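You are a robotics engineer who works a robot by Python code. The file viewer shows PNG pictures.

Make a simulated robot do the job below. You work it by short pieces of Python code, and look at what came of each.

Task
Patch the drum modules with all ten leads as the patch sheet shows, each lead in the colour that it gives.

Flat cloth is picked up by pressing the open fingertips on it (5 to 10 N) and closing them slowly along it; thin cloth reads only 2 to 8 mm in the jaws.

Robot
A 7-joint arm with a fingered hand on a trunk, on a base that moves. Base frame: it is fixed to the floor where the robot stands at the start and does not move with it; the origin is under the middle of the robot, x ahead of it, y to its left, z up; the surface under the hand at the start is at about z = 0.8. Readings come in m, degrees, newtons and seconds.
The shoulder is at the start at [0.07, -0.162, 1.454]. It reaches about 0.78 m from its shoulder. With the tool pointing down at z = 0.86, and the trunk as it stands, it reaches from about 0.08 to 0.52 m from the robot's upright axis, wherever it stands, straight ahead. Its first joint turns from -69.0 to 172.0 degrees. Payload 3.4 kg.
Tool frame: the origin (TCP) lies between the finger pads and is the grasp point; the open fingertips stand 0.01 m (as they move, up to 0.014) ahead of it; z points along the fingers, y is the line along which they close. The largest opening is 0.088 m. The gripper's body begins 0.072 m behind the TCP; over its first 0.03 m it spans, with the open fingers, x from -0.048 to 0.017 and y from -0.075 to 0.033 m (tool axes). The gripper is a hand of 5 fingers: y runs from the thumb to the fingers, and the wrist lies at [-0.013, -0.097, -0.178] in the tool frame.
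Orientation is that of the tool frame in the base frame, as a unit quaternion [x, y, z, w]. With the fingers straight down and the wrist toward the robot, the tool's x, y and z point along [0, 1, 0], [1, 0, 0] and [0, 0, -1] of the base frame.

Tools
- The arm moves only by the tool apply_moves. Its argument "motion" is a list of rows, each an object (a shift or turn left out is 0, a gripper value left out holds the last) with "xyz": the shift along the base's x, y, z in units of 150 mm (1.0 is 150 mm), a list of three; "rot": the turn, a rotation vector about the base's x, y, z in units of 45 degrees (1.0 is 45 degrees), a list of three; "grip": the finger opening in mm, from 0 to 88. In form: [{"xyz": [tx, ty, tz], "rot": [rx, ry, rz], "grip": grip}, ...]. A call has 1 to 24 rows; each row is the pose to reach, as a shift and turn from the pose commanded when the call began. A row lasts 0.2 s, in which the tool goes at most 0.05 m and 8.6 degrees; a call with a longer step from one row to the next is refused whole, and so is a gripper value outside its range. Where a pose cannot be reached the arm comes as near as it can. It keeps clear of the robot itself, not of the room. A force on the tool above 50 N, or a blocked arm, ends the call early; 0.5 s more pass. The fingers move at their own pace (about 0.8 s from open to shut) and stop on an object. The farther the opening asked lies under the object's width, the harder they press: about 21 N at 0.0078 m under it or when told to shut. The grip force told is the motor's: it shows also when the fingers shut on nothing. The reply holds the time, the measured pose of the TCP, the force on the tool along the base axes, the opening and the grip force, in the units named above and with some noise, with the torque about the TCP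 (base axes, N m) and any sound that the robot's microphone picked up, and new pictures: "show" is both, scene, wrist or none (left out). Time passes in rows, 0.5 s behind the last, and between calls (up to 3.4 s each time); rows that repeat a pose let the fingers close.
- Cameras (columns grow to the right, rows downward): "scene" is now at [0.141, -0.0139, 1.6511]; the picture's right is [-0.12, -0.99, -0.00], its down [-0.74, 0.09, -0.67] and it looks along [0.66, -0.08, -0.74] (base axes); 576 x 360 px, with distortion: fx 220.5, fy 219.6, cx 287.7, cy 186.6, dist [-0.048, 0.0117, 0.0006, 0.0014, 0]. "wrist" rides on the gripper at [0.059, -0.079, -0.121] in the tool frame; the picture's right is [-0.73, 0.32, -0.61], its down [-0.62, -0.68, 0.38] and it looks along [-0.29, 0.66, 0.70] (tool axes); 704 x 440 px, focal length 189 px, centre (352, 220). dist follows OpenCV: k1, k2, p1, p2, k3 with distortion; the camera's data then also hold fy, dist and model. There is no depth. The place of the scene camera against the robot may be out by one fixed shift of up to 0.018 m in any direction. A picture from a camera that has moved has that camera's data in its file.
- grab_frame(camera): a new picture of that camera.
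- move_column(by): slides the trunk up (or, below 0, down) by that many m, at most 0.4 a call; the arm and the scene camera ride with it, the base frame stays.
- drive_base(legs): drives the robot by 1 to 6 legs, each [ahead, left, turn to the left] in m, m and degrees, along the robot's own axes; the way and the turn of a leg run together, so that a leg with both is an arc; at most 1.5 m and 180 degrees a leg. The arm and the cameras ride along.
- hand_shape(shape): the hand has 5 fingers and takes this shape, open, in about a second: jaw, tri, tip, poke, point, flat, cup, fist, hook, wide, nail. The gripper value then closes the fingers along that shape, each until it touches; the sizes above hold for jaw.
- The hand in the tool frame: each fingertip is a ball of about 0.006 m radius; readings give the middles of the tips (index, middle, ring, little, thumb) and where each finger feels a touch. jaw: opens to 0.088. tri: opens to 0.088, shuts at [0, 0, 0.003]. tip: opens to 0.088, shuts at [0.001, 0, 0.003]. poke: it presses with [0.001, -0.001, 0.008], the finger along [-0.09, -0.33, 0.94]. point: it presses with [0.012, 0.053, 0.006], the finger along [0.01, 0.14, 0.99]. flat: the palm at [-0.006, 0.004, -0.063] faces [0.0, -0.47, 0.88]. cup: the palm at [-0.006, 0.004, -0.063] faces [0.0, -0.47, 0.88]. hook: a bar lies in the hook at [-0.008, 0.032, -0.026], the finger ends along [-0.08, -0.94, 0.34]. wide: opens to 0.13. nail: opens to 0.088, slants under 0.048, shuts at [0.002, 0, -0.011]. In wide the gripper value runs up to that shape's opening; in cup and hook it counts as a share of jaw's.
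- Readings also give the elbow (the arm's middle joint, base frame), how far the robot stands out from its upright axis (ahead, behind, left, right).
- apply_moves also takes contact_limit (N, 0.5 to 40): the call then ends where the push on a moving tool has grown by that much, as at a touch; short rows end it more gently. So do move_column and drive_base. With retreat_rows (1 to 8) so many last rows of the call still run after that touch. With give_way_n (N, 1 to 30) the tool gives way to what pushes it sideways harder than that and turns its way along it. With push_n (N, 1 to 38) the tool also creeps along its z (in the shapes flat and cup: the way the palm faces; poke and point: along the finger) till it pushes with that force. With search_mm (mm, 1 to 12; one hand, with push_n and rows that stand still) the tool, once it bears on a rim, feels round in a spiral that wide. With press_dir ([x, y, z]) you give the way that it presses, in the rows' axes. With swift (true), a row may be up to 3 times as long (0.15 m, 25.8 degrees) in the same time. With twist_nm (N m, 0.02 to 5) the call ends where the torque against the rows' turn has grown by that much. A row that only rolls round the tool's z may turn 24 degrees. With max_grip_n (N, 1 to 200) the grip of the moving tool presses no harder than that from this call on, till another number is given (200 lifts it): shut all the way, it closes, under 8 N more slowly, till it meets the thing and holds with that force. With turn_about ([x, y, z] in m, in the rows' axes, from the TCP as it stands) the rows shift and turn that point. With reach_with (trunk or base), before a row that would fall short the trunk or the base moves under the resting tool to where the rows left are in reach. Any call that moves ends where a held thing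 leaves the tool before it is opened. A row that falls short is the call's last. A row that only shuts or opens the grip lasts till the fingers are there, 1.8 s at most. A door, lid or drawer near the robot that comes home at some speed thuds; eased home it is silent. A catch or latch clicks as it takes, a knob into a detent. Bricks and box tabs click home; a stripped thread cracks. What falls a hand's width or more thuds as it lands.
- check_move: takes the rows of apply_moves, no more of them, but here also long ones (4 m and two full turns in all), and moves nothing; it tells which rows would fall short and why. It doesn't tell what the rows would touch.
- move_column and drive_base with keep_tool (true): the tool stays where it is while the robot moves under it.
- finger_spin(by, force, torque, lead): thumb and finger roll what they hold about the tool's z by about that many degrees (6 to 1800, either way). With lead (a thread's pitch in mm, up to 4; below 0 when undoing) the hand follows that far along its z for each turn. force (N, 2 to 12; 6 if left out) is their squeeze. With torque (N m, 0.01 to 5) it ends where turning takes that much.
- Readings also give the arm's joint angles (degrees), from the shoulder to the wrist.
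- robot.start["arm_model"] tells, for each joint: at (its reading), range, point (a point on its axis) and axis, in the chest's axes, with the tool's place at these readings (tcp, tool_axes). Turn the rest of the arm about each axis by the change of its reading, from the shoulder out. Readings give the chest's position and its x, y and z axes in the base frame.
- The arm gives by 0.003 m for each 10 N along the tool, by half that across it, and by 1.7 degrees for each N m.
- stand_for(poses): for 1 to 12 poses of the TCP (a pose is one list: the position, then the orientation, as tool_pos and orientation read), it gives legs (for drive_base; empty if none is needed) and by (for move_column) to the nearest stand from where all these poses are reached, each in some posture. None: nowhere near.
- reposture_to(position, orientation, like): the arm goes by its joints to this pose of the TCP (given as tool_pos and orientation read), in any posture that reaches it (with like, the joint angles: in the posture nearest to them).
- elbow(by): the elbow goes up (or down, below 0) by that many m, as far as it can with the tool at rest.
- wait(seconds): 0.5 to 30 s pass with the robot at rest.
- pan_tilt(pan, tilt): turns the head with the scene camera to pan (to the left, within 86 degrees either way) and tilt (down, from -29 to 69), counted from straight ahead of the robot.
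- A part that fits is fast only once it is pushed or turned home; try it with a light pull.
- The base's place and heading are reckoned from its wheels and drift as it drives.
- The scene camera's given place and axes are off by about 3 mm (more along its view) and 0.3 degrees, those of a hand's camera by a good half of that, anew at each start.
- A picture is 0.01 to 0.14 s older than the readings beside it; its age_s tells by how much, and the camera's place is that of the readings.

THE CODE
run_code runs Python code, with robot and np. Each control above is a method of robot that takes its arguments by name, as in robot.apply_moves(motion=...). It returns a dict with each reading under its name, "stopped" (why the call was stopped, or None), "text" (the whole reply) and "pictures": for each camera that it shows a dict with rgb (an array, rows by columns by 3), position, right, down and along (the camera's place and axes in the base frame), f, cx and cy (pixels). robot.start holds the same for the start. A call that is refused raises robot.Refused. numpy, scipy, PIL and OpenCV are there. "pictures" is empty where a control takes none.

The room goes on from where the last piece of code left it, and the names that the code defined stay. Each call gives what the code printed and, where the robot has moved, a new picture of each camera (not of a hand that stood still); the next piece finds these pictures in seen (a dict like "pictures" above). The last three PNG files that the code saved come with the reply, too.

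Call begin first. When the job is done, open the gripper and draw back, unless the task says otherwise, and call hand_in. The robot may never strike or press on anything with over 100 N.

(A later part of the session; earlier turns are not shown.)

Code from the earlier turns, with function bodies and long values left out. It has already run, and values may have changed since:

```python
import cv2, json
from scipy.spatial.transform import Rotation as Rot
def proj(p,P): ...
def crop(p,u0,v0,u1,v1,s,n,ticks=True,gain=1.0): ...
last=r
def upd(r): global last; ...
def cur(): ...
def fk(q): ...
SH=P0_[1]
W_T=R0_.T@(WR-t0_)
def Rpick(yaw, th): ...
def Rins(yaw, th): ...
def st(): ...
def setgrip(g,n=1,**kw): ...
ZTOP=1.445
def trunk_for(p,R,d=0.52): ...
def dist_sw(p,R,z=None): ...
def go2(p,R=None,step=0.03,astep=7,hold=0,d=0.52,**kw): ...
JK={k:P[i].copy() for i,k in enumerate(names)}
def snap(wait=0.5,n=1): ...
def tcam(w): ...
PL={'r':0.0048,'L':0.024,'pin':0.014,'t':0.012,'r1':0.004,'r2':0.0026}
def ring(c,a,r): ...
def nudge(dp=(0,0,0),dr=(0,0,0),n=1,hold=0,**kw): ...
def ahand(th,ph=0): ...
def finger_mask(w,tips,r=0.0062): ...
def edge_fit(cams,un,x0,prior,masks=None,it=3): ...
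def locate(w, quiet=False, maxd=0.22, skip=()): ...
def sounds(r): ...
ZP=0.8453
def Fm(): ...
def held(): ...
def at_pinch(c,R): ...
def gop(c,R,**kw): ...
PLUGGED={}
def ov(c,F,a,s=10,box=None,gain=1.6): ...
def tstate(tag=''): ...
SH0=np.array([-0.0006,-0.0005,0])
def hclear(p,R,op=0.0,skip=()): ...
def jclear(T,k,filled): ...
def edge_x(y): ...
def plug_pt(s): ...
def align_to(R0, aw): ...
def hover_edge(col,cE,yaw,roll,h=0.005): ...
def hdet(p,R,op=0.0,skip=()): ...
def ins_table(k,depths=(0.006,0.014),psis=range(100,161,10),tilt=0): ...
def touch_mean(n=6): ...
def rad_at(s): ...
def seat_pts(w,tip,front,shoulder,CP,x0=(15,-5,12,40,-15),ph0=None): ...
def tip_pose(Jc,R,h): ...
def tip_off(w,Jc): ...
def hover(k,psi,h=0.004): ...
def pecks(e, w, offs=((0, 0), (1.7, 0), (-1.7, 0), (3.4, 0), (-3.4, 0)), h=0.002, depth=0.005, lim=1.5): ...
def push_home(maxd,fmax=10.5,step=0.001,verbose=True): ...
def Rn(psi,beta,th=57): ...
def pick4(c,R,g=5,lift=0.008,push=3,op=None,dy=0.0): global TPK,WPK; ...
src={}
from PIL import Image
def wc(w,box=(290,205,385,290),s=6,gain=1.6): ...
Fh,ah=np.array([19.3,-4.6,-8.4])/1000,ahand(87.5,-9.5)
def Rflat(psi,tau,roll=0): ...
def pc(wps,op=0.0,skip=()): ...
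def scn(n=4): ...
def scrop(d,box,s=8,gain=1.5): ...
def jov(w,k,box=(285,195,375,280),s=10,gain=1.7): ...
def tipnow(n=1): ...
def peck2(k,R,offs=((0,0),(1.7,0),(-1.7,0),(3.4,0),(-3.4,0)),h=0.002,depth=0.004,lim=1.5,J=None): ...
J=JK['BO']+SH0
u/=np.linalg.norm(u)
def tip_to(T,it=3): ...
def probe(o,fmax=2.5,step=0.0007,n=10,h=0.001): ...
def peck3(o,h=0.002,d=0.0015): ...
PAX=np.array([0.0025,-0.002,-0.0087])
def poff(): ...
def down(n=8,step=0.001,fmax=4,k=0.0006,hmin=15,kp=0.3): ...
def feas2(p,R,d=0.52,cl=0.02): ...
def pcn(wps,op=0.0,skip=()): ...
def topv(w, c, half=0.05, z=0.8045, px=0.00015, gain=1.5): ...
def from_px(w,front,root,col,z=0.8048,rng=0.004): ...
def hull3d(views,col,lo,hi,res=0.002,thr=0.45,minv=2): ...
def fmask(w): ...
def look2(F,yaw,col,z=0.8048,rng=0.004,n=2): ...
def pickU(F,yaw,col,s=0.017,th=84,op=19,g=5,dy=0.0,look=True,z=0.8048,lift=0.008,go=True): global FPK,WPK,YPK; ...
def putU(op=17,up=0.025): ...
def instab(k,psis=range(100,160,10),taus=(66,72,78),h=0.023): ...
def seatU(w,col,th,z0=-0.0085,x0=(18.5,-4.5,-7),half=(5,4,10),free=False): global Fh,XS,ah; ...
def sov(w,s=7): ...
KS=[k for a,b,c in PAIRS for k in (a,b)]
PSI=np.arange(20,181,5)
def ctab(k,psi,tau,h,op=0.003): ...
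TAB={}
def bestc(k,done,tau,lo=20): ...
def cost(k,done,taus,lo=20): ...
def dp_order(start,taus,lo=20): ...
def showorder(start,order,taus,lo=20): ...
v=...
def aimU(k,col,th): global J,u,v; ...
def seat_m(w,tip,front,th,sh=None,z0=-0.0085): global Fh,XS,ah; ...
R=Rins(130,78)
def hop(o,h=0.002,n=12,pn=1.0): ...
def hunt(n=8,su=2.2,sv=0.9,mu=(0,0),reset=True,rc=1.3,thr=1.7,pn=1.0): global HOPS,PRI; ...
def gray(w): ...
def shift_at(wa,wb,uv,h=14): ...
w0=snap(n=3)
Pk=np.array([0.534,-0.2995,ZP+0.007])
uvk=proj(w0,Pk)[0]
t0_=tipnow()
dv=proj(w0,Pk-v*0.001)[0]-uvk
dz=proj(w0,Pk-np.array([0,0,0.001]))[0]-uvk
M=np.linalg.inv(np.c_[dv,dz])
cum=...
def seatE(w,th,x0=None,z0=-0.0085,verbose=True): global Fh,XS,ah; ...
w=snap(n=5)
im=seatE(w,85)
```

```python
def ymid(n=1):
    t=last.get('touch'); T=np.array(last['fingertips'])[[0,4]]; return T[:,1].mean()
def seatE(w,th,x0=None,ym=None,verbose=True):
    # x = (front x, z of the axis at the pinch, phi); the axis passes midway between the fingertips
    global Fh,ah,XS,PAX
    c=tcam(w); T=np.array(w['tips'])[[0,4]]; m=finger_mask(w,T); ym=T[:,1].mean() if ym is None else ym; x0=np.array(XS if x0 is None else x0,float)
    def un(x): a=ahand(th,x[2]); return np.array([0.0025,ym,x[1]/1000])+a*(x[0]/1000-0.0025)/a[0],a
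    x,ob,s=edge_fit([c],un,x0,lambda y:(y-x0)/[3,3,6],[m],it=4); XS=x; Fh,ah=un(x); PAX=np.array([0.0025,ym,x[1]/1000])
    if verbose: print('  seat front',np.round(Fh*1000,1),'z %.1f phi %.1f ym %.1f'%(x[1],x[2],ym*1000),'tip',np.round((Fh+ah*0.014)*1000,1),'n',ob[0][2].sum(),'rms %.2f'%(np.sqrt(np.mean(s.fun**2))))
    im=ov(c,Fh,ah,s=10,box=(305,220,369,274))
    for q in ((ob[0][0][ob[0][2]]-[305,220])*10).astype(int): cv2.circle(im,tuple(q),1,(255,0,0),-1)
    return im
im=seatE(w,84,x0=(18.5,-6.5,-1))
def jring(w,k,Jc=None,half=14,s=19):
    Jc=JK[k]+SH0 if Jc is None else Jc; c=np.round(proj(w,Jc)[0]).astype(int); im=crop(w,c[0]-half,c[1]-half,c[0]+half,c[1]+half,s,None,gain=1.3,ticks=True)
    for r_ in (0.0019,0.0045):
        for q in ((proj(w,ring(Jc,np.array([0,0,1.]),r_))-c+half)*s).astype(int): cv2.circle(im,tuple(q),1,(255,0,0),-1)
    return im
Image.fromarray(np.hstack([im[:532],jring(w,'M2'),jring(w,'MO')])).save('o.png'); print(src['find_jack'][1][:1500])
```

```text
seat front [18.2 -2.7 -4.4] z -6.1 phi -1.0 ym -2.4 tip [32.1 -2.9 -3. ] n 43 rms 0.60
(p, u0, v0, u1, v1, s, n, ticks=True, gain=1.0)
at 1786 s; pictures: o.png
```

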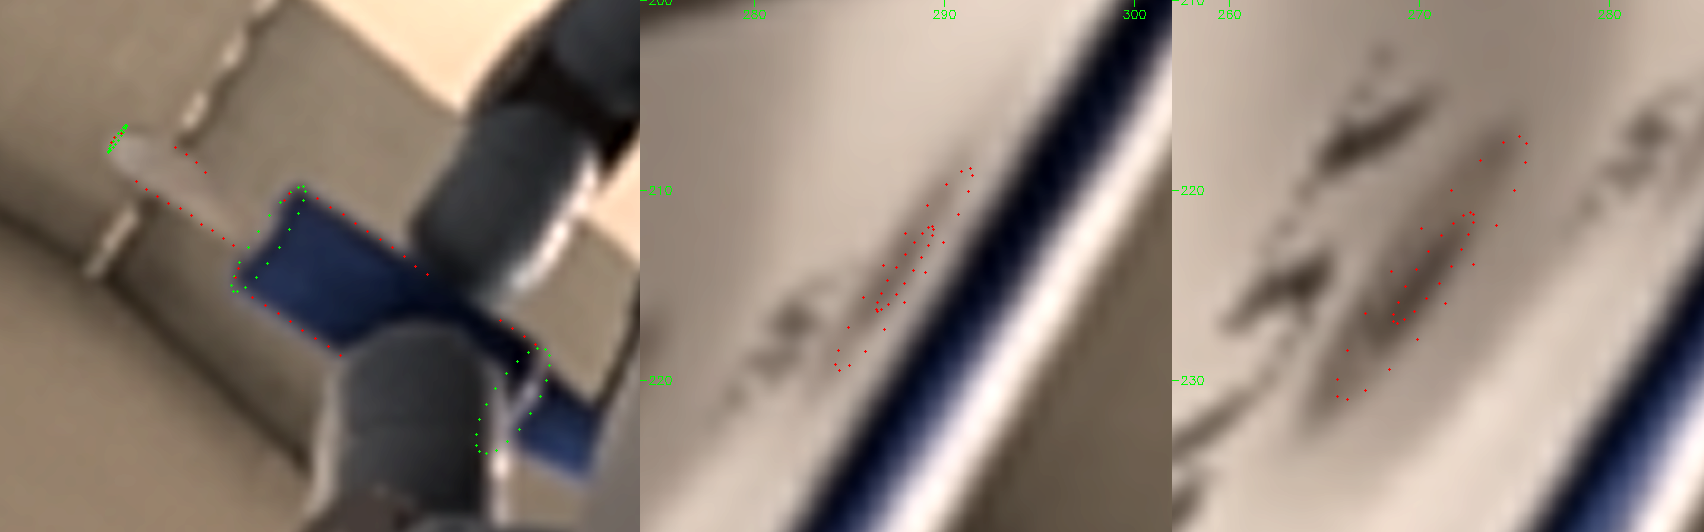

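```python
CMD=np.zeros(3)   # commanded tip place against the jack
def mv(d,n=1,hold=4):
    global CMD
    d=np.array(d,float); n=max(n,int(np.ceil(np.linalg.norm(d)/0.004))); r=nudge(d,n=n,hold=hold); CMD=CMD+d; return r
def setaim(w,Jc):
    global J,u,v,CMD,ZR
    J=Jc; u=J-w['position']; u[2]=0; u/=np.linalg.norm(u); v=np.cross([0,0,1.],u); CMD=-tip_off(w,J); ZR=[]
def hunt(offs=((0,0),(-1.7,0),(1.7,0),(-3.4,0),(3.4,0),(-0.8,1.4),(-0.8,-1.4),(1,1.4),(1,-1.4)),fc=0.65):
    for o in offs:
        zs=(np.median(ZR)+0.0012) if ZR else 0.0015
        if CMD[2]<zs+0.0005: mv([0,0,zs+0.001-CMD[2]],hold=1)
        mv(np.r_[((u*o[0]+v*o[1])/1000-CMD)[:2],0] if CMD[2]<0.005 else (u*o[0]+v*o[1])/1000+[0,0,0.004]-CMD,hold=1); mv([0,0,zs-CMD[2]])
        lim=(np.median(ZR)-0.0015) if ZR else -0.0027
        while Fm()[2]<fc and CMD[2]>lim: mv([0,0,-0.0005])
        f=Fm(); e=(tipnow()-J)*1000
        print('  ',o,'cmd z %.1f | read u %.1f v %.1f z %.1f | F %.1f %.1f %.1f w %.1f'%(CMD[2]*1000,e@u,e@v,e[2],f@u,f@v,f[2],last['grip_width']*1000))
        if not held(): return False
        if CMD[2]<=lim: return True
        ZR.append(CMD[2]+max(f[2]-fc,0)/1400)
    return False
setaim(w,JK['M2']+SH0); print(np.round(CMD*1000,1))
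print(hunt(offs=((0,0),(-1.7,0),(1.7,0)))); w=snap(n=4); Image.fromarray(jov(w,'M2',box=(295,210,375,280),s=10)).save('o.png')
```

```text
[-3.1  2.6 25. ]
   (0, 0) cmd z -2.5 | read u -0.9 v -0.8 z -2.8 | F -0.2 -0.2 1.2 w 3.3
   (-1.7, 0) cmd z -2.9 | read u -0.9 v -0.3 z -2.6 | F 0.1 0.2 0.8 w 3.5
   (1.7, 0) cmd z -2.7 | read u 2.5 v -1.3 z -2.9 | F 0.1 -0.1 0.7 w 3.3
False
at 1811 s; pictures: scene, wrist, o.png
```

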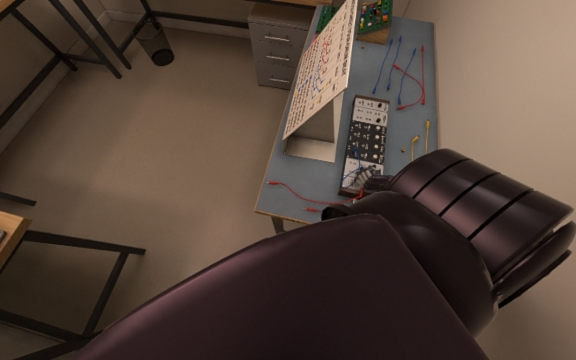

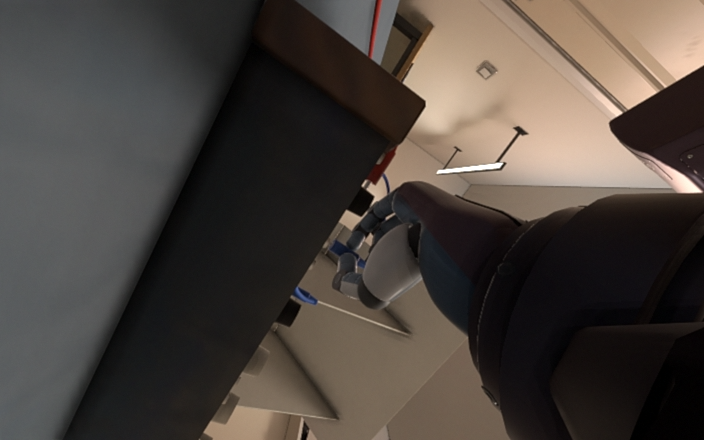

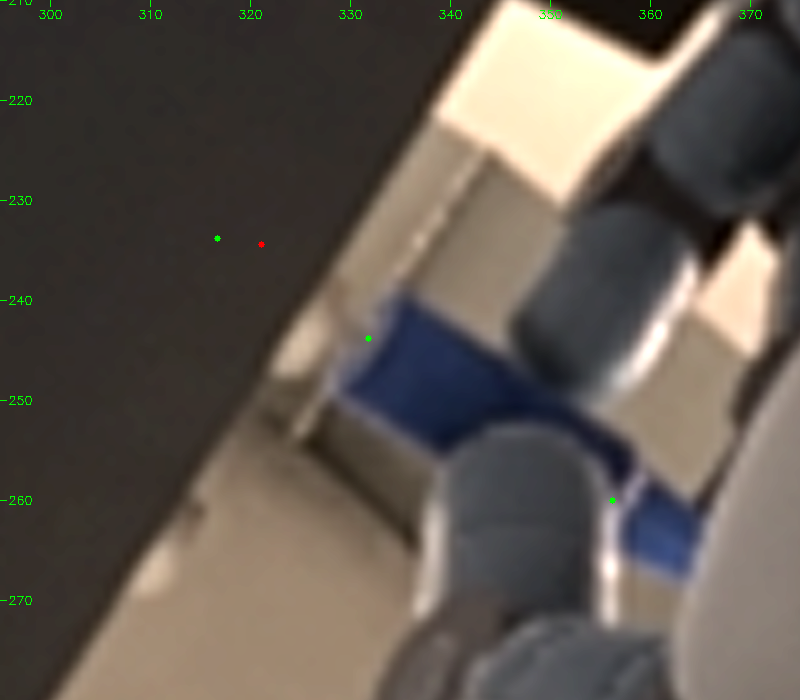

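```python
def pcmd():
    R_=cur()[1]; return CMD+R_.apply(PAX-(Fh+ah*PL['pin']))
def rep(tag=''):
    f=Fm(); e=pcmd()*1000; e2=poff()*1000; sd=[l for l in sounds(last) if 'heard' in l]
    print('  %s pinch cmd %.1f %.1f h %.1f read %.1f %.1f %.1f | F %.1f %.1f %.1f w %.1f g %.0f'%(tag,e@u,e@v,e[2],e2@u,e2@v,e2[2],f@u,f@v,f[2],last['grip_width']*1000,last['grasp_force']),sd or ''); return bool(sd)
def straighten(fz=1.5):
    for i in range(10):
        e=pcmd(); d=-e[:2]; n=np.linalg.norm(d)
        if n<0.0003: break
        mv(np.r_[d/n*min(n,0.0014),-0.0005 if Fm()[2]<fz-0.5 else 0]); rep('str')
        if not held(): return False
    return True
def sink(n=8,fmax=4,step=0.001,dmax=0.0105,k=0.0005):
    for i in range(n):
        f=Fm(); lat=np.where(np.abs(f[:2])>0.5,f[:2]*k,0); mv(np.r_[np.clip(lat,-0.0008,0.0008),-step]); sn=rep()
        if sn or Fm()[2]>fmax or not held() or -CMD[2]>dmax: return sn
    return False
straighten(); sink(n=4,fmax=3.2)
w=snap(n=4); Image.fromarray(jov(w,'M2',box=(295,210,375,280),s=10)).save('o.png'); print(hclear(*cur(),skip=('M2',)))
```

```text
str pinch cmd 3.4 -1.0 h 26.4 read 3.1 0.2 25.5 | F -0.2 -0.1 2.3 w 3.3 g 5 
  str pinch cmd 2.1 -0.6 h 26.4 read 2.7 -0.6 24.4 | F 0.1 -0.1 1.7 w 3.3 g 5 
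  str pinch cmd 0.7 -0.2 h 26.4 read 0.7 -0.1 25.6 | F 0.3 0.4 1.3 w 3.3 g 5 
  str pinch cmd 0.0 0.0 h 26.4 read 0.7 -0.1 25.6 | F -0.2 0.1 1.2 w 3.3 g 5 
   pinch cmd 0.0 0.0 h 25.4 read 0.7 -0.1 25.6 | F -0.1 0.2 1.4 w 3.3 g 5 
   pinch cmd 0.0 0.0 h 24.4 read -0.7 0.5 24.1 | F -0.0 0.1 2.6 w 3.3 g 5 
   pinch cmd 0.0 0.0 h 23.4 read -0.4 0.4 24.3 | F -0.2 0.3 2.6 w 3.3 g 5 
   pinch cmd -0.0 0.0 h 22.4 read -0.9 0.8 22.7 | F -0.3 0.4 2.6 w 3.2 g 5 
(0.0097, 'knob')
at 1820 s; pictures: scene, wrist, o.png
```

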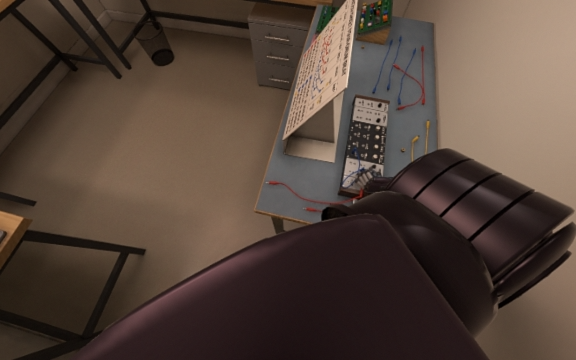

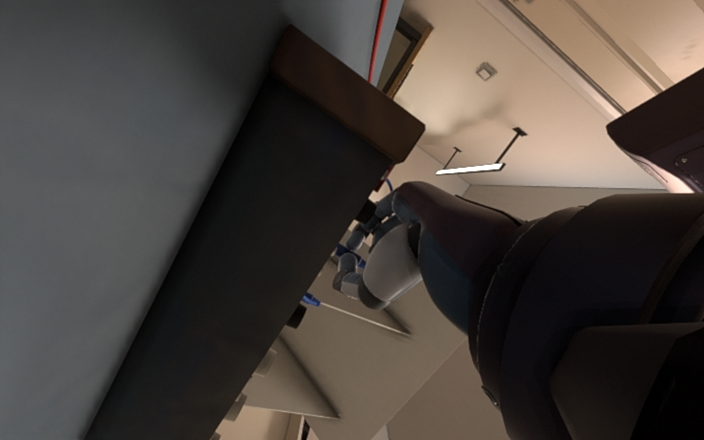

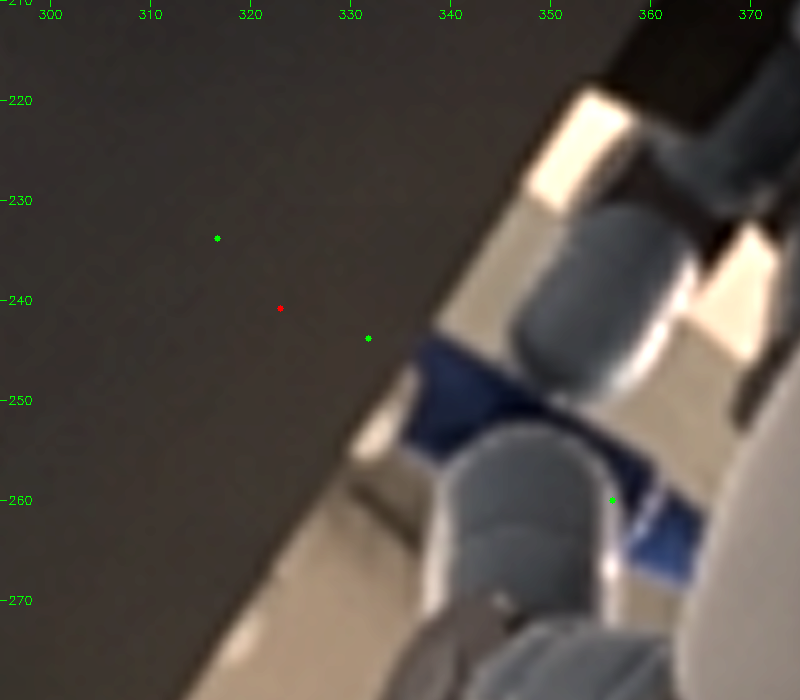

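```python
def regrip(psi,tau,fw=0.002,up=0.001,op=13,g=16):
    global CMD,PAX
    mv([0,0,0.0015]); setgrip(op,n=3)
    R1=Rins(psi,tau); R0=cur()[1]; newP=np.array([0.0025,-0.0022,-0.0095])
    # the pinch point goes to the jack's axis, as commanded, by relative rows only
    e=pcmd(); dr=(R1*R0.inv()).as_rotvec(); n=max(2,int(np.ceil(np.degrees(np.linalg.norm(dr))/4)))
    rows=[]
    for i in range(1,n+1):
        Ri=Rot.from_rotvec(dr*i/n)*R0; Pi=PAX+(newP-PAX)*i/n; d=R0.apply(PAX)-Ri.apply(Pi)+np.array([-e[0],-e[1],up])*i/n
        rows.append({'xyz':(d/0.15).tolist(),'rot':(dr*i/n/np.radians(45)).tolist()})
    upd(robot.apply_moves(motion=rows+[rows[-1]]*3)); PAX=newP; R_=cur()[1]
    CMD=np.array([0,0,e[2]+up])-R_.apply(PAX-(Fh+ah*PL['pin']))
    upd(robot.apply_moves(motion=[{'grip':0}]*5,max_grip_n=g)); tstate('  regrip')
def home(n=14,fmax=13.5,hmin=0.008):
    for i in range(n):
        f=Fm(); lat=np.where(np.abs(f[:2])>0.5,f[:2]*0.0004,0); mv(np.r_[np.clip(lat,-0.0008,0.0008),-0.0015 if f[2]<5 else -0.001],hold=3); sn=rep()
        if sn:
            for j in range(3):
                if Fm()[2]<7: mv([0,0,-0.001],hold=3); rep('after')
            return True
        if Fm()[2]>fmax or not held() or poff()[2]<hmin: return False
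    return False
sink(n=2,fmax=3.6); regrip(130,60); w=snap(n=3); ims=[jov(w,'M2',box=(295,210,385,290),s=7)]
Image.fromarray(np.hstack(ims)).save('o.png'); rep(); print(hclear(*cur(),skip=('M2',)))
```

```text
pinch cmd -0.1 0.3 h 21.4 read -1.0 0.3 21.7 | F 0.1 0.0 2.5 w 3.2 g 5 
   pinch cmd -0.1 0.3 h 20.4 read 0.2 0.9 20.3 | F -1.1 0.3 2.2 w 3.2 g 5 
  regrip w 3.3 f 16.0 Fz 0.5 sep 17.1 I[  3.4   6.1 -10.2] T[  1.8 -10.8 -11.9] t0[-0.7 -2.9  2.7] t4[1.1 4.8 4. ]
   pinch cmd 0.0 0.0 h 22.9 read -0.8 -0.6 22.5 | F -0.6 -0.2 0.3 w 3.3 g 16 
(0.0139, 'case')
at 1829 s; pictures: scene, wrist, o.png
```

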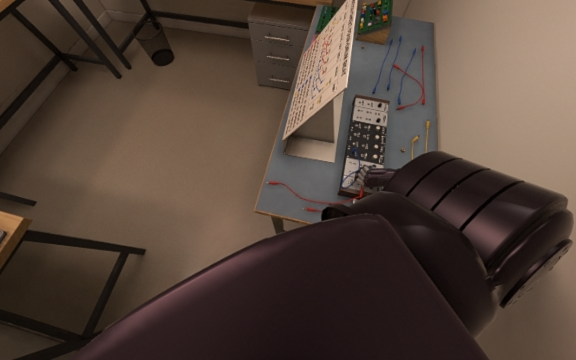

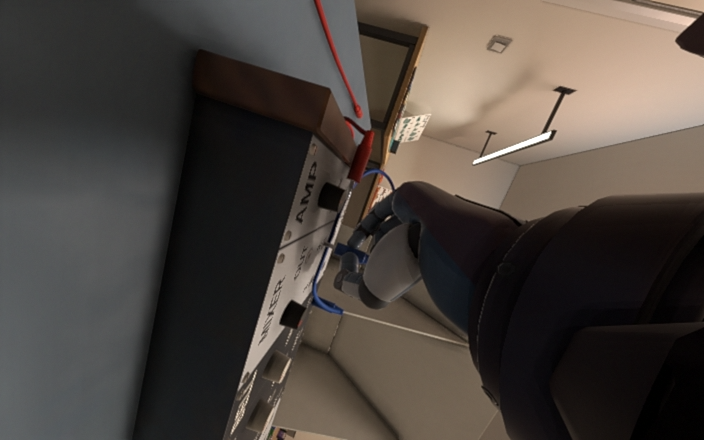

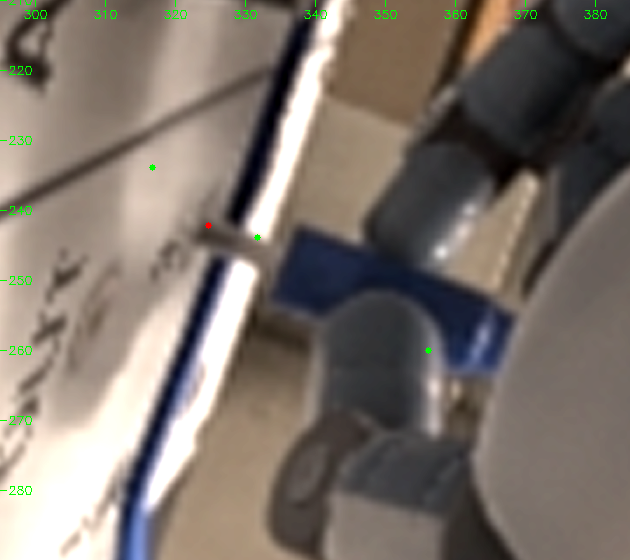

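```python
ok=home(n=16); print(ok); w=snap(n=3); Image.fromarray(jov(w,'M2',box=(295,210,385,290),s=8)).save('o.png'); print(hclear(*cur(),skip=('M2',)))
```

```text
pinch cmd -0.4 -0.1 h 21.5 read 0.5 -1.7 20.7 | F -0.1 0.1 3.3 w 3.3 g 16 
   pinch cmd -0.4 -0.1 h 20.0 read -0.9 -0.2 20.6 | F 0.1 -0.3 2.9 w 3.2 g 16 
   pinch cmd -0.4 -0.1 h 18.5 read -0.6 1.8 17.9 | F -1.0 -0.7 4.7 w 3.2 g 16 
   pinch cmd -0.8 -0.2 h 17.0 read -1.0 1.9 17.5 | F -0.6 -0.6 6.4 w 3.2 g 16 
   pinch cmd -1.1 -0.3 h 16.0 read -0.2 -0.3 16.7 | F -0.5 -0.2 8.0 w 3.3 g 16 
   pinch cmd -1.2 -0.3 h 14.9 read -1.2 -0.8 16.5 | F -0.2 -1.1 7.3 w 4.1 g 16 
   pinch cmd -1.4 -0.8 h 14.0 read -1.3 -0.9 16.3 | F 0.0 -0.8 7.6 w 4.1 g 16 
   pinch cmd -1.3 -1.1 h 13.0 read -1.2 -0.0 14.6 | F -0.3 -1.0 9.2 w 4.2 g 16 
   pinch cmd -1.4 -1.4 h 12.0 read -1.0 -1.3 13.0 | F -0.5 -0.7 7.1 w 4.2 g 16 
   pinch cmd -1.6 -1.8 h 11.0 read -1.6 -0.5 11.5 | F 0.7 0.7 6.7 w 4.2 g 16 ['heard: snap']
  after pinch cmd -1.6 -1.8 h 10.0 read -1.7 -0.6 11.5 | F 0.8 0.8 7.1 w 4.2 g 16 
True
(0.003, 'case')
at 1839 s; pictures: scene, wrist, o.png
```

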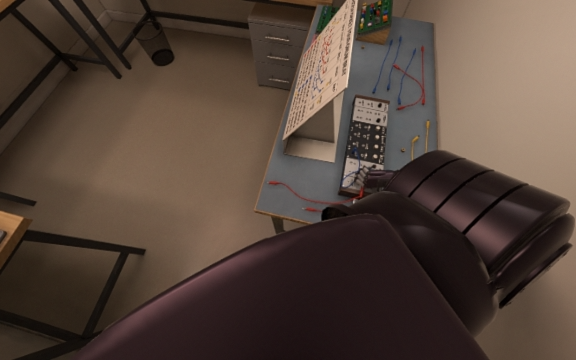

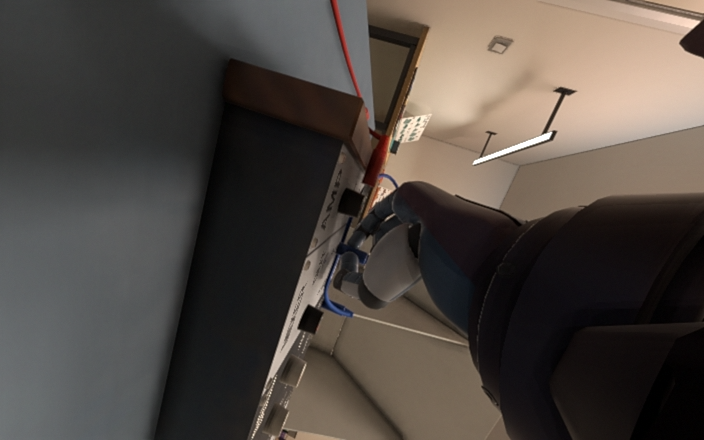

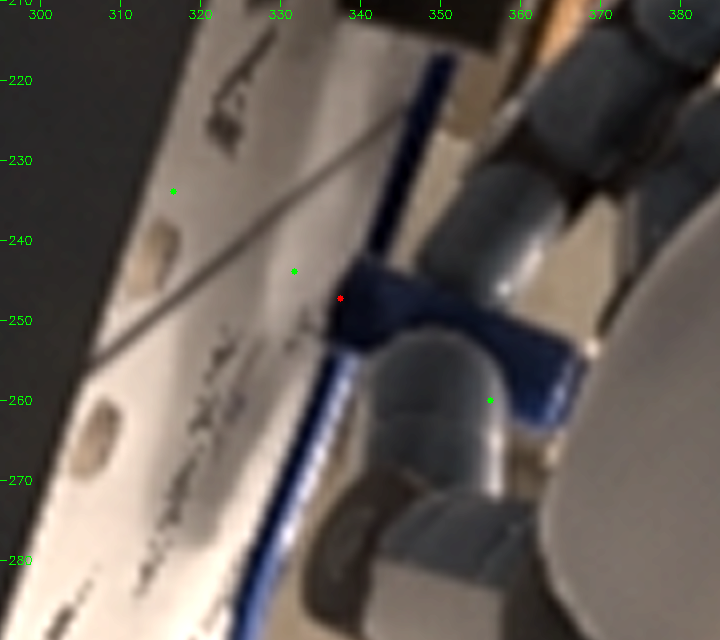

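```python
def release(k,col,op=16,back=0.022,up=0.075,tau=45):
    PLUGGED[k]=col
    nudge([0,0,0.0035],hold=3); setgrip(op,n=4)
    p0,R0=cur(); z=R0.apply([0,0,1]); psi=np.degrees(np.arctan2(z[1],z[0]))
    r=go2(p0-z*back+[0,0,0.008],R0,step=0.008,contact_limit=3); s1=r['stopped']
    r=go2(p0-z*(back+0.01)+[0,0,up],Rins(psi,tau),step=0.015); print('  released',s1,r['stopped'],np.round(Fm(),1))
release('M2','b')
w=snap(n=3); Image.fromarray(crop(w,170,60,420,400,3,None,gain=1.6,ticks=False)).save('o.png')
# general order, not lead by lead
def greedy(done,taus,lo=20):
    rem=[k for k in KS if k not in done]; out=[]
    while rem:
        cs=[(cost(k,[j for j in rem if j!=k]+list(done),taus,lo)[0],k) for k in rem]; c,k=max(cs); out.append(k); rem.remove(k)
    return out[::-1]
o=greedy(['BO','M2'],(66,)); showorder(['BO','M2'],o,(66,))
```

```text
released None None [-0.3  0.2  0.7]
SO 19(psi135 t66)/20(psi45 t40); HO 1(psi115 t66)/14(psi85 t40); KO 1(psi115 t66)/14(psi85 t40); D 2(psi115 t66)/14(psi85 t40); C 3(psi115 t66)/15(psi85 t40); CLK 4(psi120 t66)/12(psi50 t40); A 6(psi125 t66)/5(psi125 t50); IN 9(psi120 t66)/9(psi120 t50); B 9(psi130 t66)/5(psi130 t50); KT 11(psi135 t66)/10(psi135 t40); ST 12(psi140 t66)/14(psi145 t40); HT 14(psi145 t66)/14(psi145 t40); BT 14(psi150 t66)/14(psi145 t40); M1 9(psi65 t66)/8(psi65 t40); MO 11(psi125 t66)/11(psi125 t50); M3 13(psi30 t66)/12(psi25 t50); M4 15(psi45 t66)/15(psi40 t50); MAIN 19(psi50 t66)/16(psi45 t40)
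at 1848 s; pictures: scene, wrist, o.png
```

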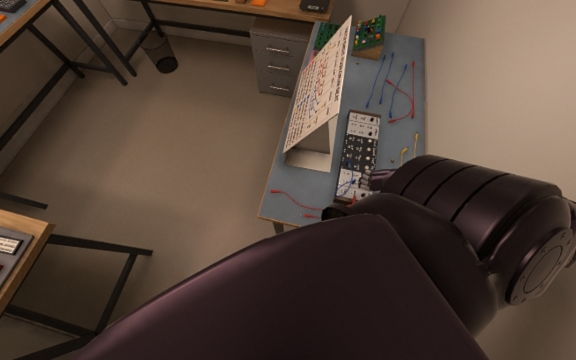

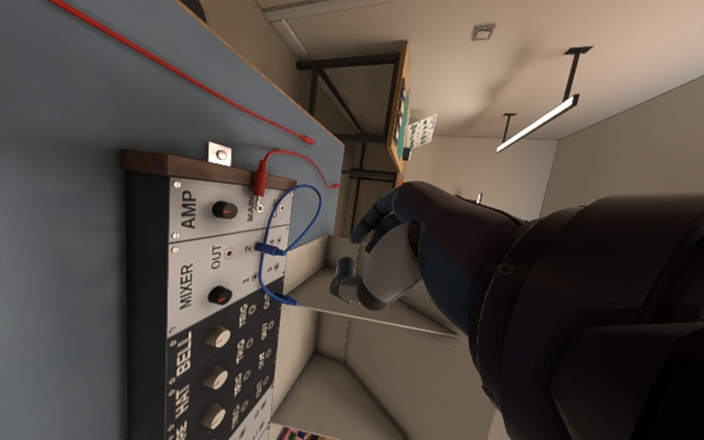

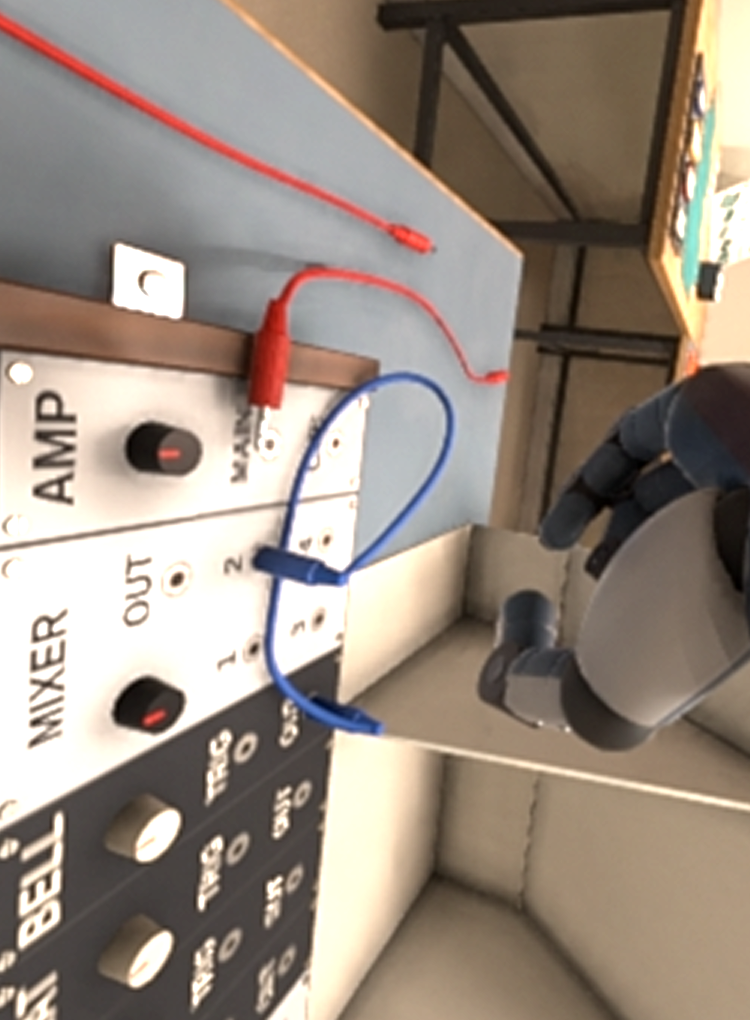

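```python
def yaws(c,th=78,z=0.805):
    ok=[]
    for y in range(0,360,15):
        R_=Rpick(y,th); p=at_pinch((c[0],c[1],z),R_)
        if hclear(p,R_,0.008)[0]>0.002 and dist_sw(p,R_,trunk_for(p,R_))<0.565 and feas2(p,R_)>=4: ok.append(y)
    out=[]
    for y in ok:
        if out and y-out[-1][1]==15: out[-1][1]=y
        else: out.append([y,y])
    return out
for y in (0.15,0.10,0.05,-0.02,-0.10,-0.20,-0.30,-0.38):
    print(y,[(x,yaws((x,y))) for x in (0.52,0.62,0.66,0.70,0.74) if x>0.6 or y>0.12 or y<-0.35])
sc=scn(); Image.fromarray(scrop(sc,(255,20,445,230),5)).save('s.png')
```

```text
0.15 [(0.52, []), (0.62, []), (0.66, []), (0.7, []), (0.74, [])]
0.1 [(0.62, []), (0.66, []), (0.7, []), (0.74, [])]
0.05 [(0.62, [[120, 165]]), (0.66, [[105, 150]]), (0.7, [[120, 135]]), (0.74, [])]
-0.02 [(0.62, [[120, 210]]), (0.66, [[60, 180]]), (0.7, [[75, 165]]), (0.74, [])]
-0.1 [(0.62, [[45, 45], [120, 240]]), (0.66, [[30, 180]]), (0.7, [[30, 165]]), (0.74, [[45, 60]])]
-0.2 [(0.62, [[45, 45], [120, 255], [285, 285]]), (0.66, [[0, 180]]), (0.7, [[0, 165]]), (0.74, [[30, 60]])]
-0.3 [(0.62, [[45, 45], [120, 255], [285, 285]]), (0.66, [[0, 180], [315, 345]]), (0.7, [[0, 165]]), (0.74, [[30, 60]])]
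-0.38 [(0.52, [[30, 150]]), (0.62, [[0, 285], [315, 345]]), (0.66, [[0, 180], [315, 345]]), (0.7, [[0, 165]]), (0.74, [[30, 60]])]
at 1848 s; pictures: s.png
```

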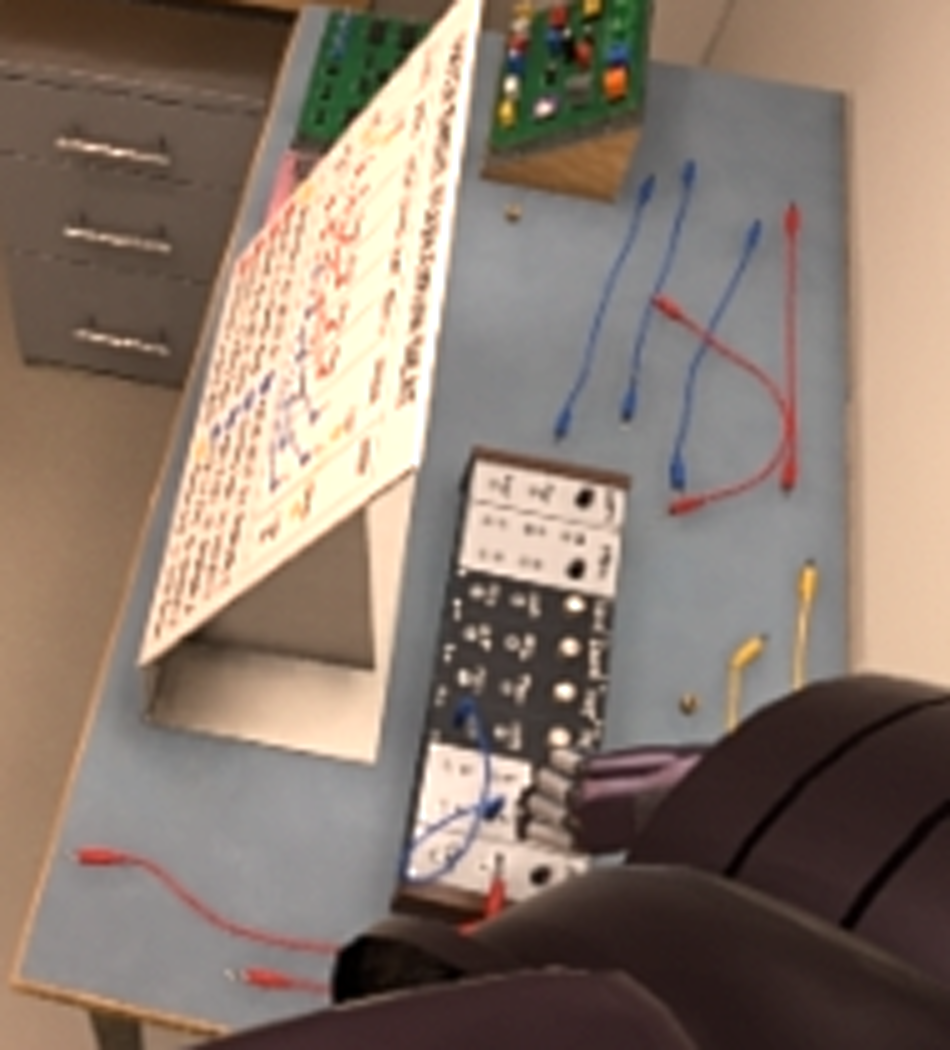

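```python
for tau,h in ((46,0.025),(38,0.025),(55,0.026),(63,0.026)):
    for k in KS:
        S_=[];D_=[]
        for psi in PSI:
            s_,d_,p,R_=ctab(k,psi,tau,h,op=0.002)
            if s_>0.002 and feas2(p,R_)<3: s_=-0.05
            S_.append(s_);D_.append(d_)
        TAB[k,tau]=(np.array(S_),np.array(D_))
def cost(k,done,taus,lo=20):
    a=max((bestc(k,done,t,lo)+(t,) for t in taus)); b=max((bestc(k,done,t,lo)+(t,) for t in (50,40)))
    return a[0],a,b
for taus in ((63,),(55,),(46,)):
    v=dp_order(('BO','M2'),taus); print(taus,v[0]); showorder(('BO','M2'),v[2],taus)
```

```text
(63,) 0.0032
D 23(psi135 t63)/20(psi70 t40); HT 17(psi145 t63)/15(psi45 t40); KO 19(psi135 t63)/20(psi65 t40); M1 11(psi70 t63)/8(psi65 t40); C 5(psi115 t63)/15(psi85 t40); KT 14(psi135 t63)/10(psi135 t40); SO 7(psi125 t63)/14(psi125 t40); M3 14(psi30 t63)/12(psi25 t50); A 7(psi125 t63)/5(psi125 t50); ST 6(psi105 t63)/1(psi110 t40); CLK 3(psi110 t63)/6(psi65 t40); IN 10(psi120 t63)/9(psi120 t50); HO 3(psi70 t63)/5(psi65 t40); M4 15(psi45 t63)/15(psi40 t50); MO 13(psi130 t63)/11(psi125 t50); MAIN 20(psi50 t63)/16(psi45 t40); B 3(psi110 t63)/2(psi115 t40); BT 3(psi110 t63)/2(psi115 t40)
(55,) 0.0044
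CLK 22(psi45 t55)/18(psi35 t40); IN 25(psi105 t55)/18(psi85 t40); A 15(psi40 t55)/14(psi35 t40); ST 26(psi20 t55)/18(psi20 t40); C 5(psi70 t55)/12(psi50 t40); KT 12(psi75 t55)/6(psi70 t40); D 12(psi125 t55)/10(psi120 t40); HT 17(psi145 t55)/15(psi45 t40); B 6(psi110 t55)/2(psi115 t40); BT 18(psi140 t55)/14(psi145 t40); KO 4(psi140 t55)/11(psi40 t40); M1 13(psi70 t55)/8(psi65 t40); MO 14(psi135 t55)/11(psi125 t50); MAIN 22(psi45 t55)/17(psi45 t40); SO 6(psi145 t55)/11(psi40 t40); M3 14(psi30 t55)/12(psi25 t50); HO 5(psi60 t55)/1(psi55 t40); M4 14(psi40 t55)/13(psi35 t50)
(46,) 0.0078
CLK 23(psi40 t46)/18(psi35 t40); IN 25(psi105 t46)/18(psi85 t40); MO 14(psi135 t46)/11(psi125 t50); MAIN 22(psi45 t46)/17(psi45 t40); A 16(psi35 t46)/14(psi35 t40); ST 26(psi20 t46)/18(psi20 t40); C 13(psi50 t46)/12(psi50 t40); KT 13(psi70 t46)/6(psi70 t40); B 13(psi70 t46)/6(psi65 t40); BT 21(psi160 t46)/14(psi165 t40); D 9(psi50 t46)/8(psi45 t40); HT 11(psi65 t46)/6(psi70 t40); KO 11(psi45 t46)/11(psi40 t40); M1 10(psi105 t46)/3(psi50 t40); SO 11(psi45 t46)/11(psi40 t40); M3 13(psi30 t46)/12(psi25 t50); HO 7(psi55 t46)/1(psi55 t40); M4 13(psi40 t46)/13(psi35 t50)
at 1848 s; pictures: none, as the robot has not moved
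```

```python
R=Rins(100,45)
W=[((0.56,-0.22,0.97),Rins(120,45)),((0.60,-0.05,0.96),R),((0.60,0.07,0.93),R)]
print(pcn(W,0.008),[round(dist_sw(at_pinch(c,R_),R_,trunk_for(at_pinch(c,R_),R_)),3) for c,R_ in W])
for c,R_ in W: gop(c,R_,step=0.035)
st(); w=snap(n=4); WL=w
Image.fromarray(topv(w,(0.63,0.2),0.16,px=0.0003)).save('o.png')
```

```text
[(0.0499, 'wall'), (0.0338, 'wall'), (0.0338, 'wall')] [np.float64(0.516), np.float64(0.52), np.float64(0.609)]
Traceback (most recent call last):
  File "code235", line 4, in <module>
    for c,R_ in W: gop(c,R_,step=0.035)
                   ~~~^^^^^^^^^^^^^^^^^
Short: out of reach 0.608
at 1854 s; pictures: scene, wrist
```

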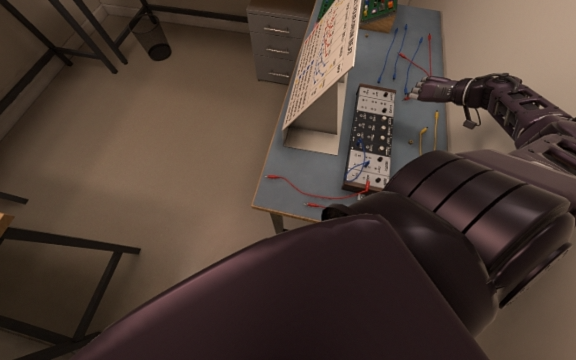

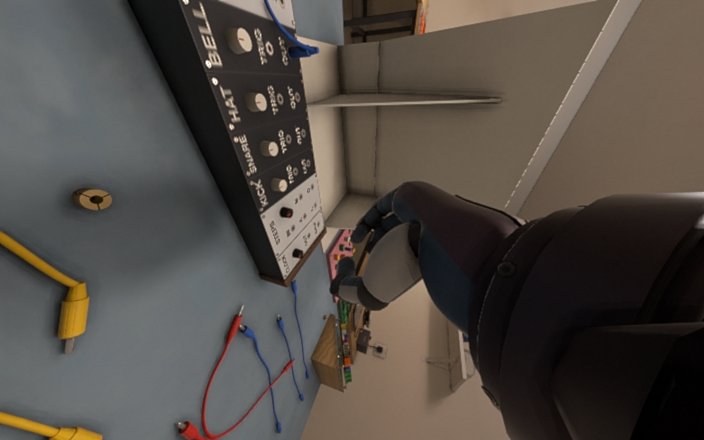

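```python
w=snap(n=5); WL=w
Image.fromarray(topv(w,(0.63,0.17),0.15,px=0.0003)).save('o.png')
print(robot.start['arm_model']); print(SH,W_T,ZTOP); print(last['trunk travel left (down, up)'],last['chest position'])
```

```text
{'at': [18.54, 29.9, -30.06, 94.49, 16.22, -63.6, 31.78], 'range': [[-66.0, 170.0], [-23.0, 147.0], [-147.0, 147.0], [2.0, 144.0], [-164.0, 164.0], [-81.0, 81.0], [-172.0, 172.0]], 'point': [[0.0693, -0.0928, 0.0002], [0.0693, -0.1594, 0.0003], [0.0949, -0.2057, -0.0758], [0.1802, -0.3014, -0.2522], [0.2632, -0.2752, -0.2669], [0.4187, -0.1914, -0.2488], [0.4518, -0.1915, -0.2927]], 'axis': [[0.0, -1.0, 0.0016], [-0.9479, -0.0005, -0.3185], [0.2761, -0.4998, -0.8209], [0.3374, -0.7493, 0.5697], [0.8756, 0.4721, 0.1024], [0.4206, -0.8492, 0.3192], [0.6023, -0.0018, -0.7983]], 'slides': [False, False, False, False, False, False, False], 'tcp': [0.5156, -0.1792, -0.4266], 'tool_axes': [[-0.0003, 1.0, -0.0025], [1.0, 0.0003, 0.0006], [0.0006, -0.0025, -1.0]]}
[ 0.0693 -0.1594  0.0003] [-0.0126 -0.0968 -0.1778] 1.445
[-0.787, 0.153] [0.3809, -0.7188, 1.3004]
at 1855 s; pictures: scene, wrist, o.png
```

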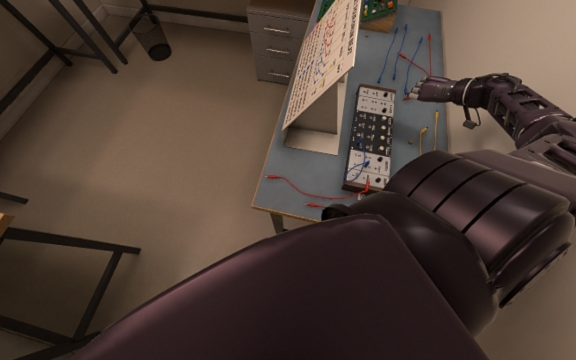

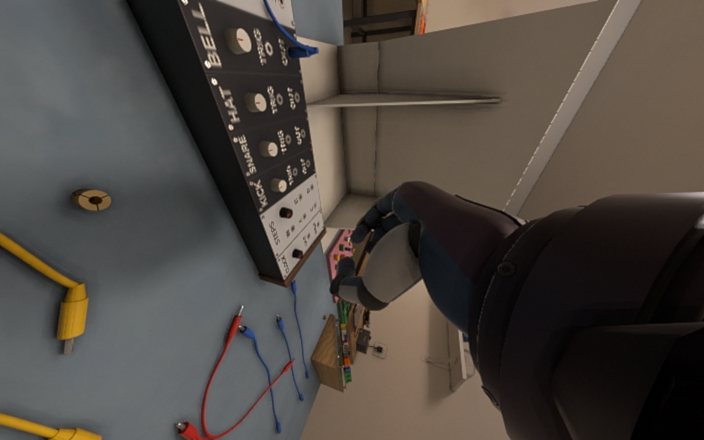

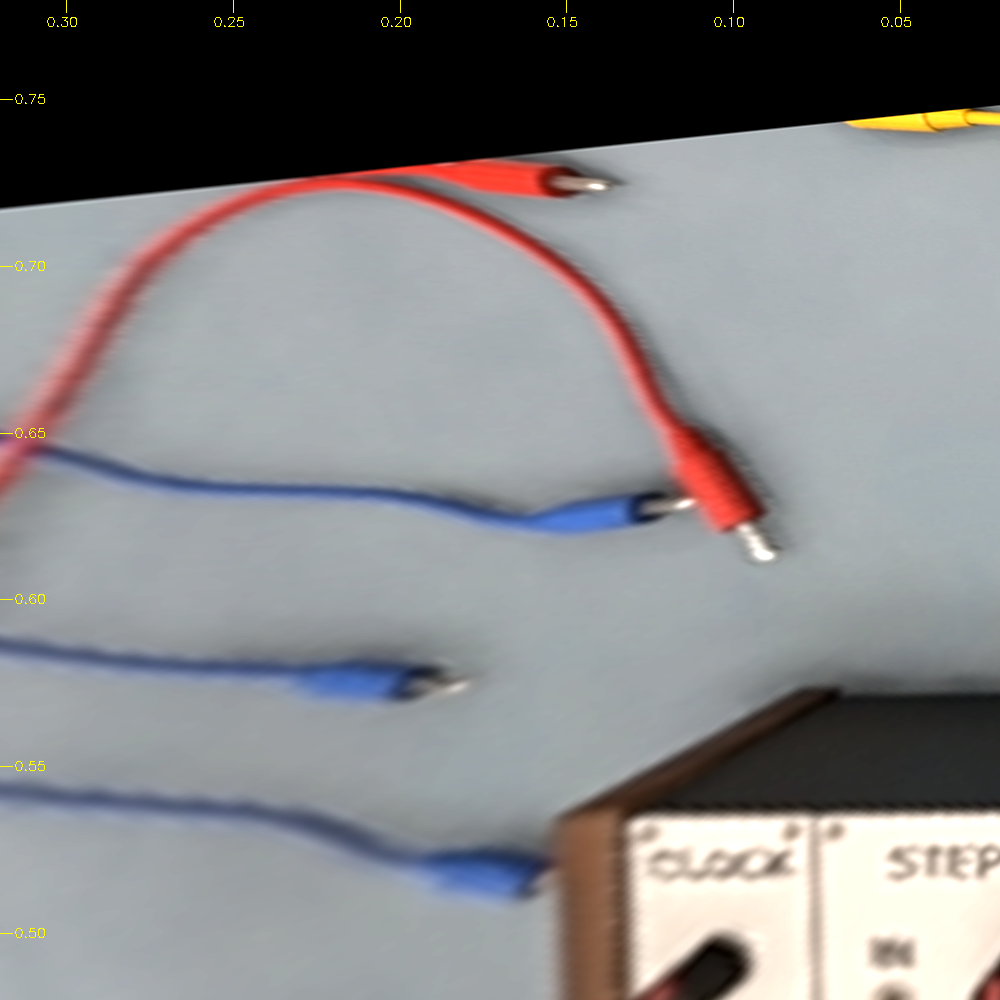

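```python
upd(robot.hand_shape(shape='flat')); upd(robot.wait(seconds=1)); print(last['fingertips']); w=snap(n=2)
Image.fromarray(crop(w,250,120,560,400,3,None,gain=1.8,ticks=True)).save('o.png')
sc=scn(); Image.fromarray(scrop(sc,(370,50,520,140),7,gain=1.8)).save('s.png')
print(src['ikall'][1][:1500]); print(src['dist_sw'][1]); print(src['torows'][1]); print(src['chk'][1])
```

```text
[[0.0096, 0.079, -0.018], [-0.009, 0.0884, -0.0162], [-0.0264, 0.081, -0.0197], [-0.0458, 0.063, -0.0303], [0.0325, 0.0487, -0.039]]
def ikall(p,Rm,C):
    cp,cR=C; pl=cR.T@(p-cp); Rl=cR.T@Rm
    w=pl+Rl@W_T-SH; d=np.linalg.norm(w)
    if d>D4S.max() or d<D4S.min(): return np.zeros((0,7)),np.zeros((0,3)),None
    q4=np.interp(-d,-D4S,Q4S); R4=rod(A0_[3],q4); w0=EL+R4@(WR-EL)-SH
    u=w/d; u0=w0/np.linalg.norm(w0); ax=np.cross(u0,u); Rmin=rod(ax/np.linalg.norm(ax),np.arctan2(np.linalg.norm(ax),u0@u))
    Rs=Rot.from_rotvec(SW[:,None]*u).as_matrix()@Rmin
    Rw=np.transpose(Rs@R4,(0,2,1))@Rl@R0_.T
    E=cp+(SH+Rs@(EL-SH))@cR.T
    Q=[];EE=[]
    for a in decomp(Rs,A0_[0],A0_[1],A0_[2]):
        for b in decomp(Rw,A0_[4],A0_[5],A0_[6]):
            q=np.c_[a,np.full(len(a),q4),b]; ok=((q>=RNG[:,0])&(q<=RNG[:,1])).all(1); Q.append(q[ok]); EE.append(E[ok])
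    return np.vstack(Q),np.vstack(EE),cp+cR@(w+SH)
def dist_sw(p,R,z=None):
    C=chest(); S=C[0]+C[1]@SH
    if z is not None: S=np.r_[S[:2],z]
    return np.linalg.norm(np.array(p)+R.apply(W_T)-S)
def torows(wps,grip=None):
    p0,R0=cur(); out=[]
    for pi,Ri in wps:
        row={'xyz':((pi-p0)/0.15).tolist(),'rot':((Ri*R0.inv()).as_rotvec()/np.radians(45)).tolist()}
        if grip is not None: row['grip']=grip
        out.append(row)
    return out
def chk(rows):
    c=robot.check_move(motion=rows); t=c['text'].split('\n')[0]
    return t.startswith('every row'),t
at 1857 s; pictures: scene, wrist, o.png, s.png
```

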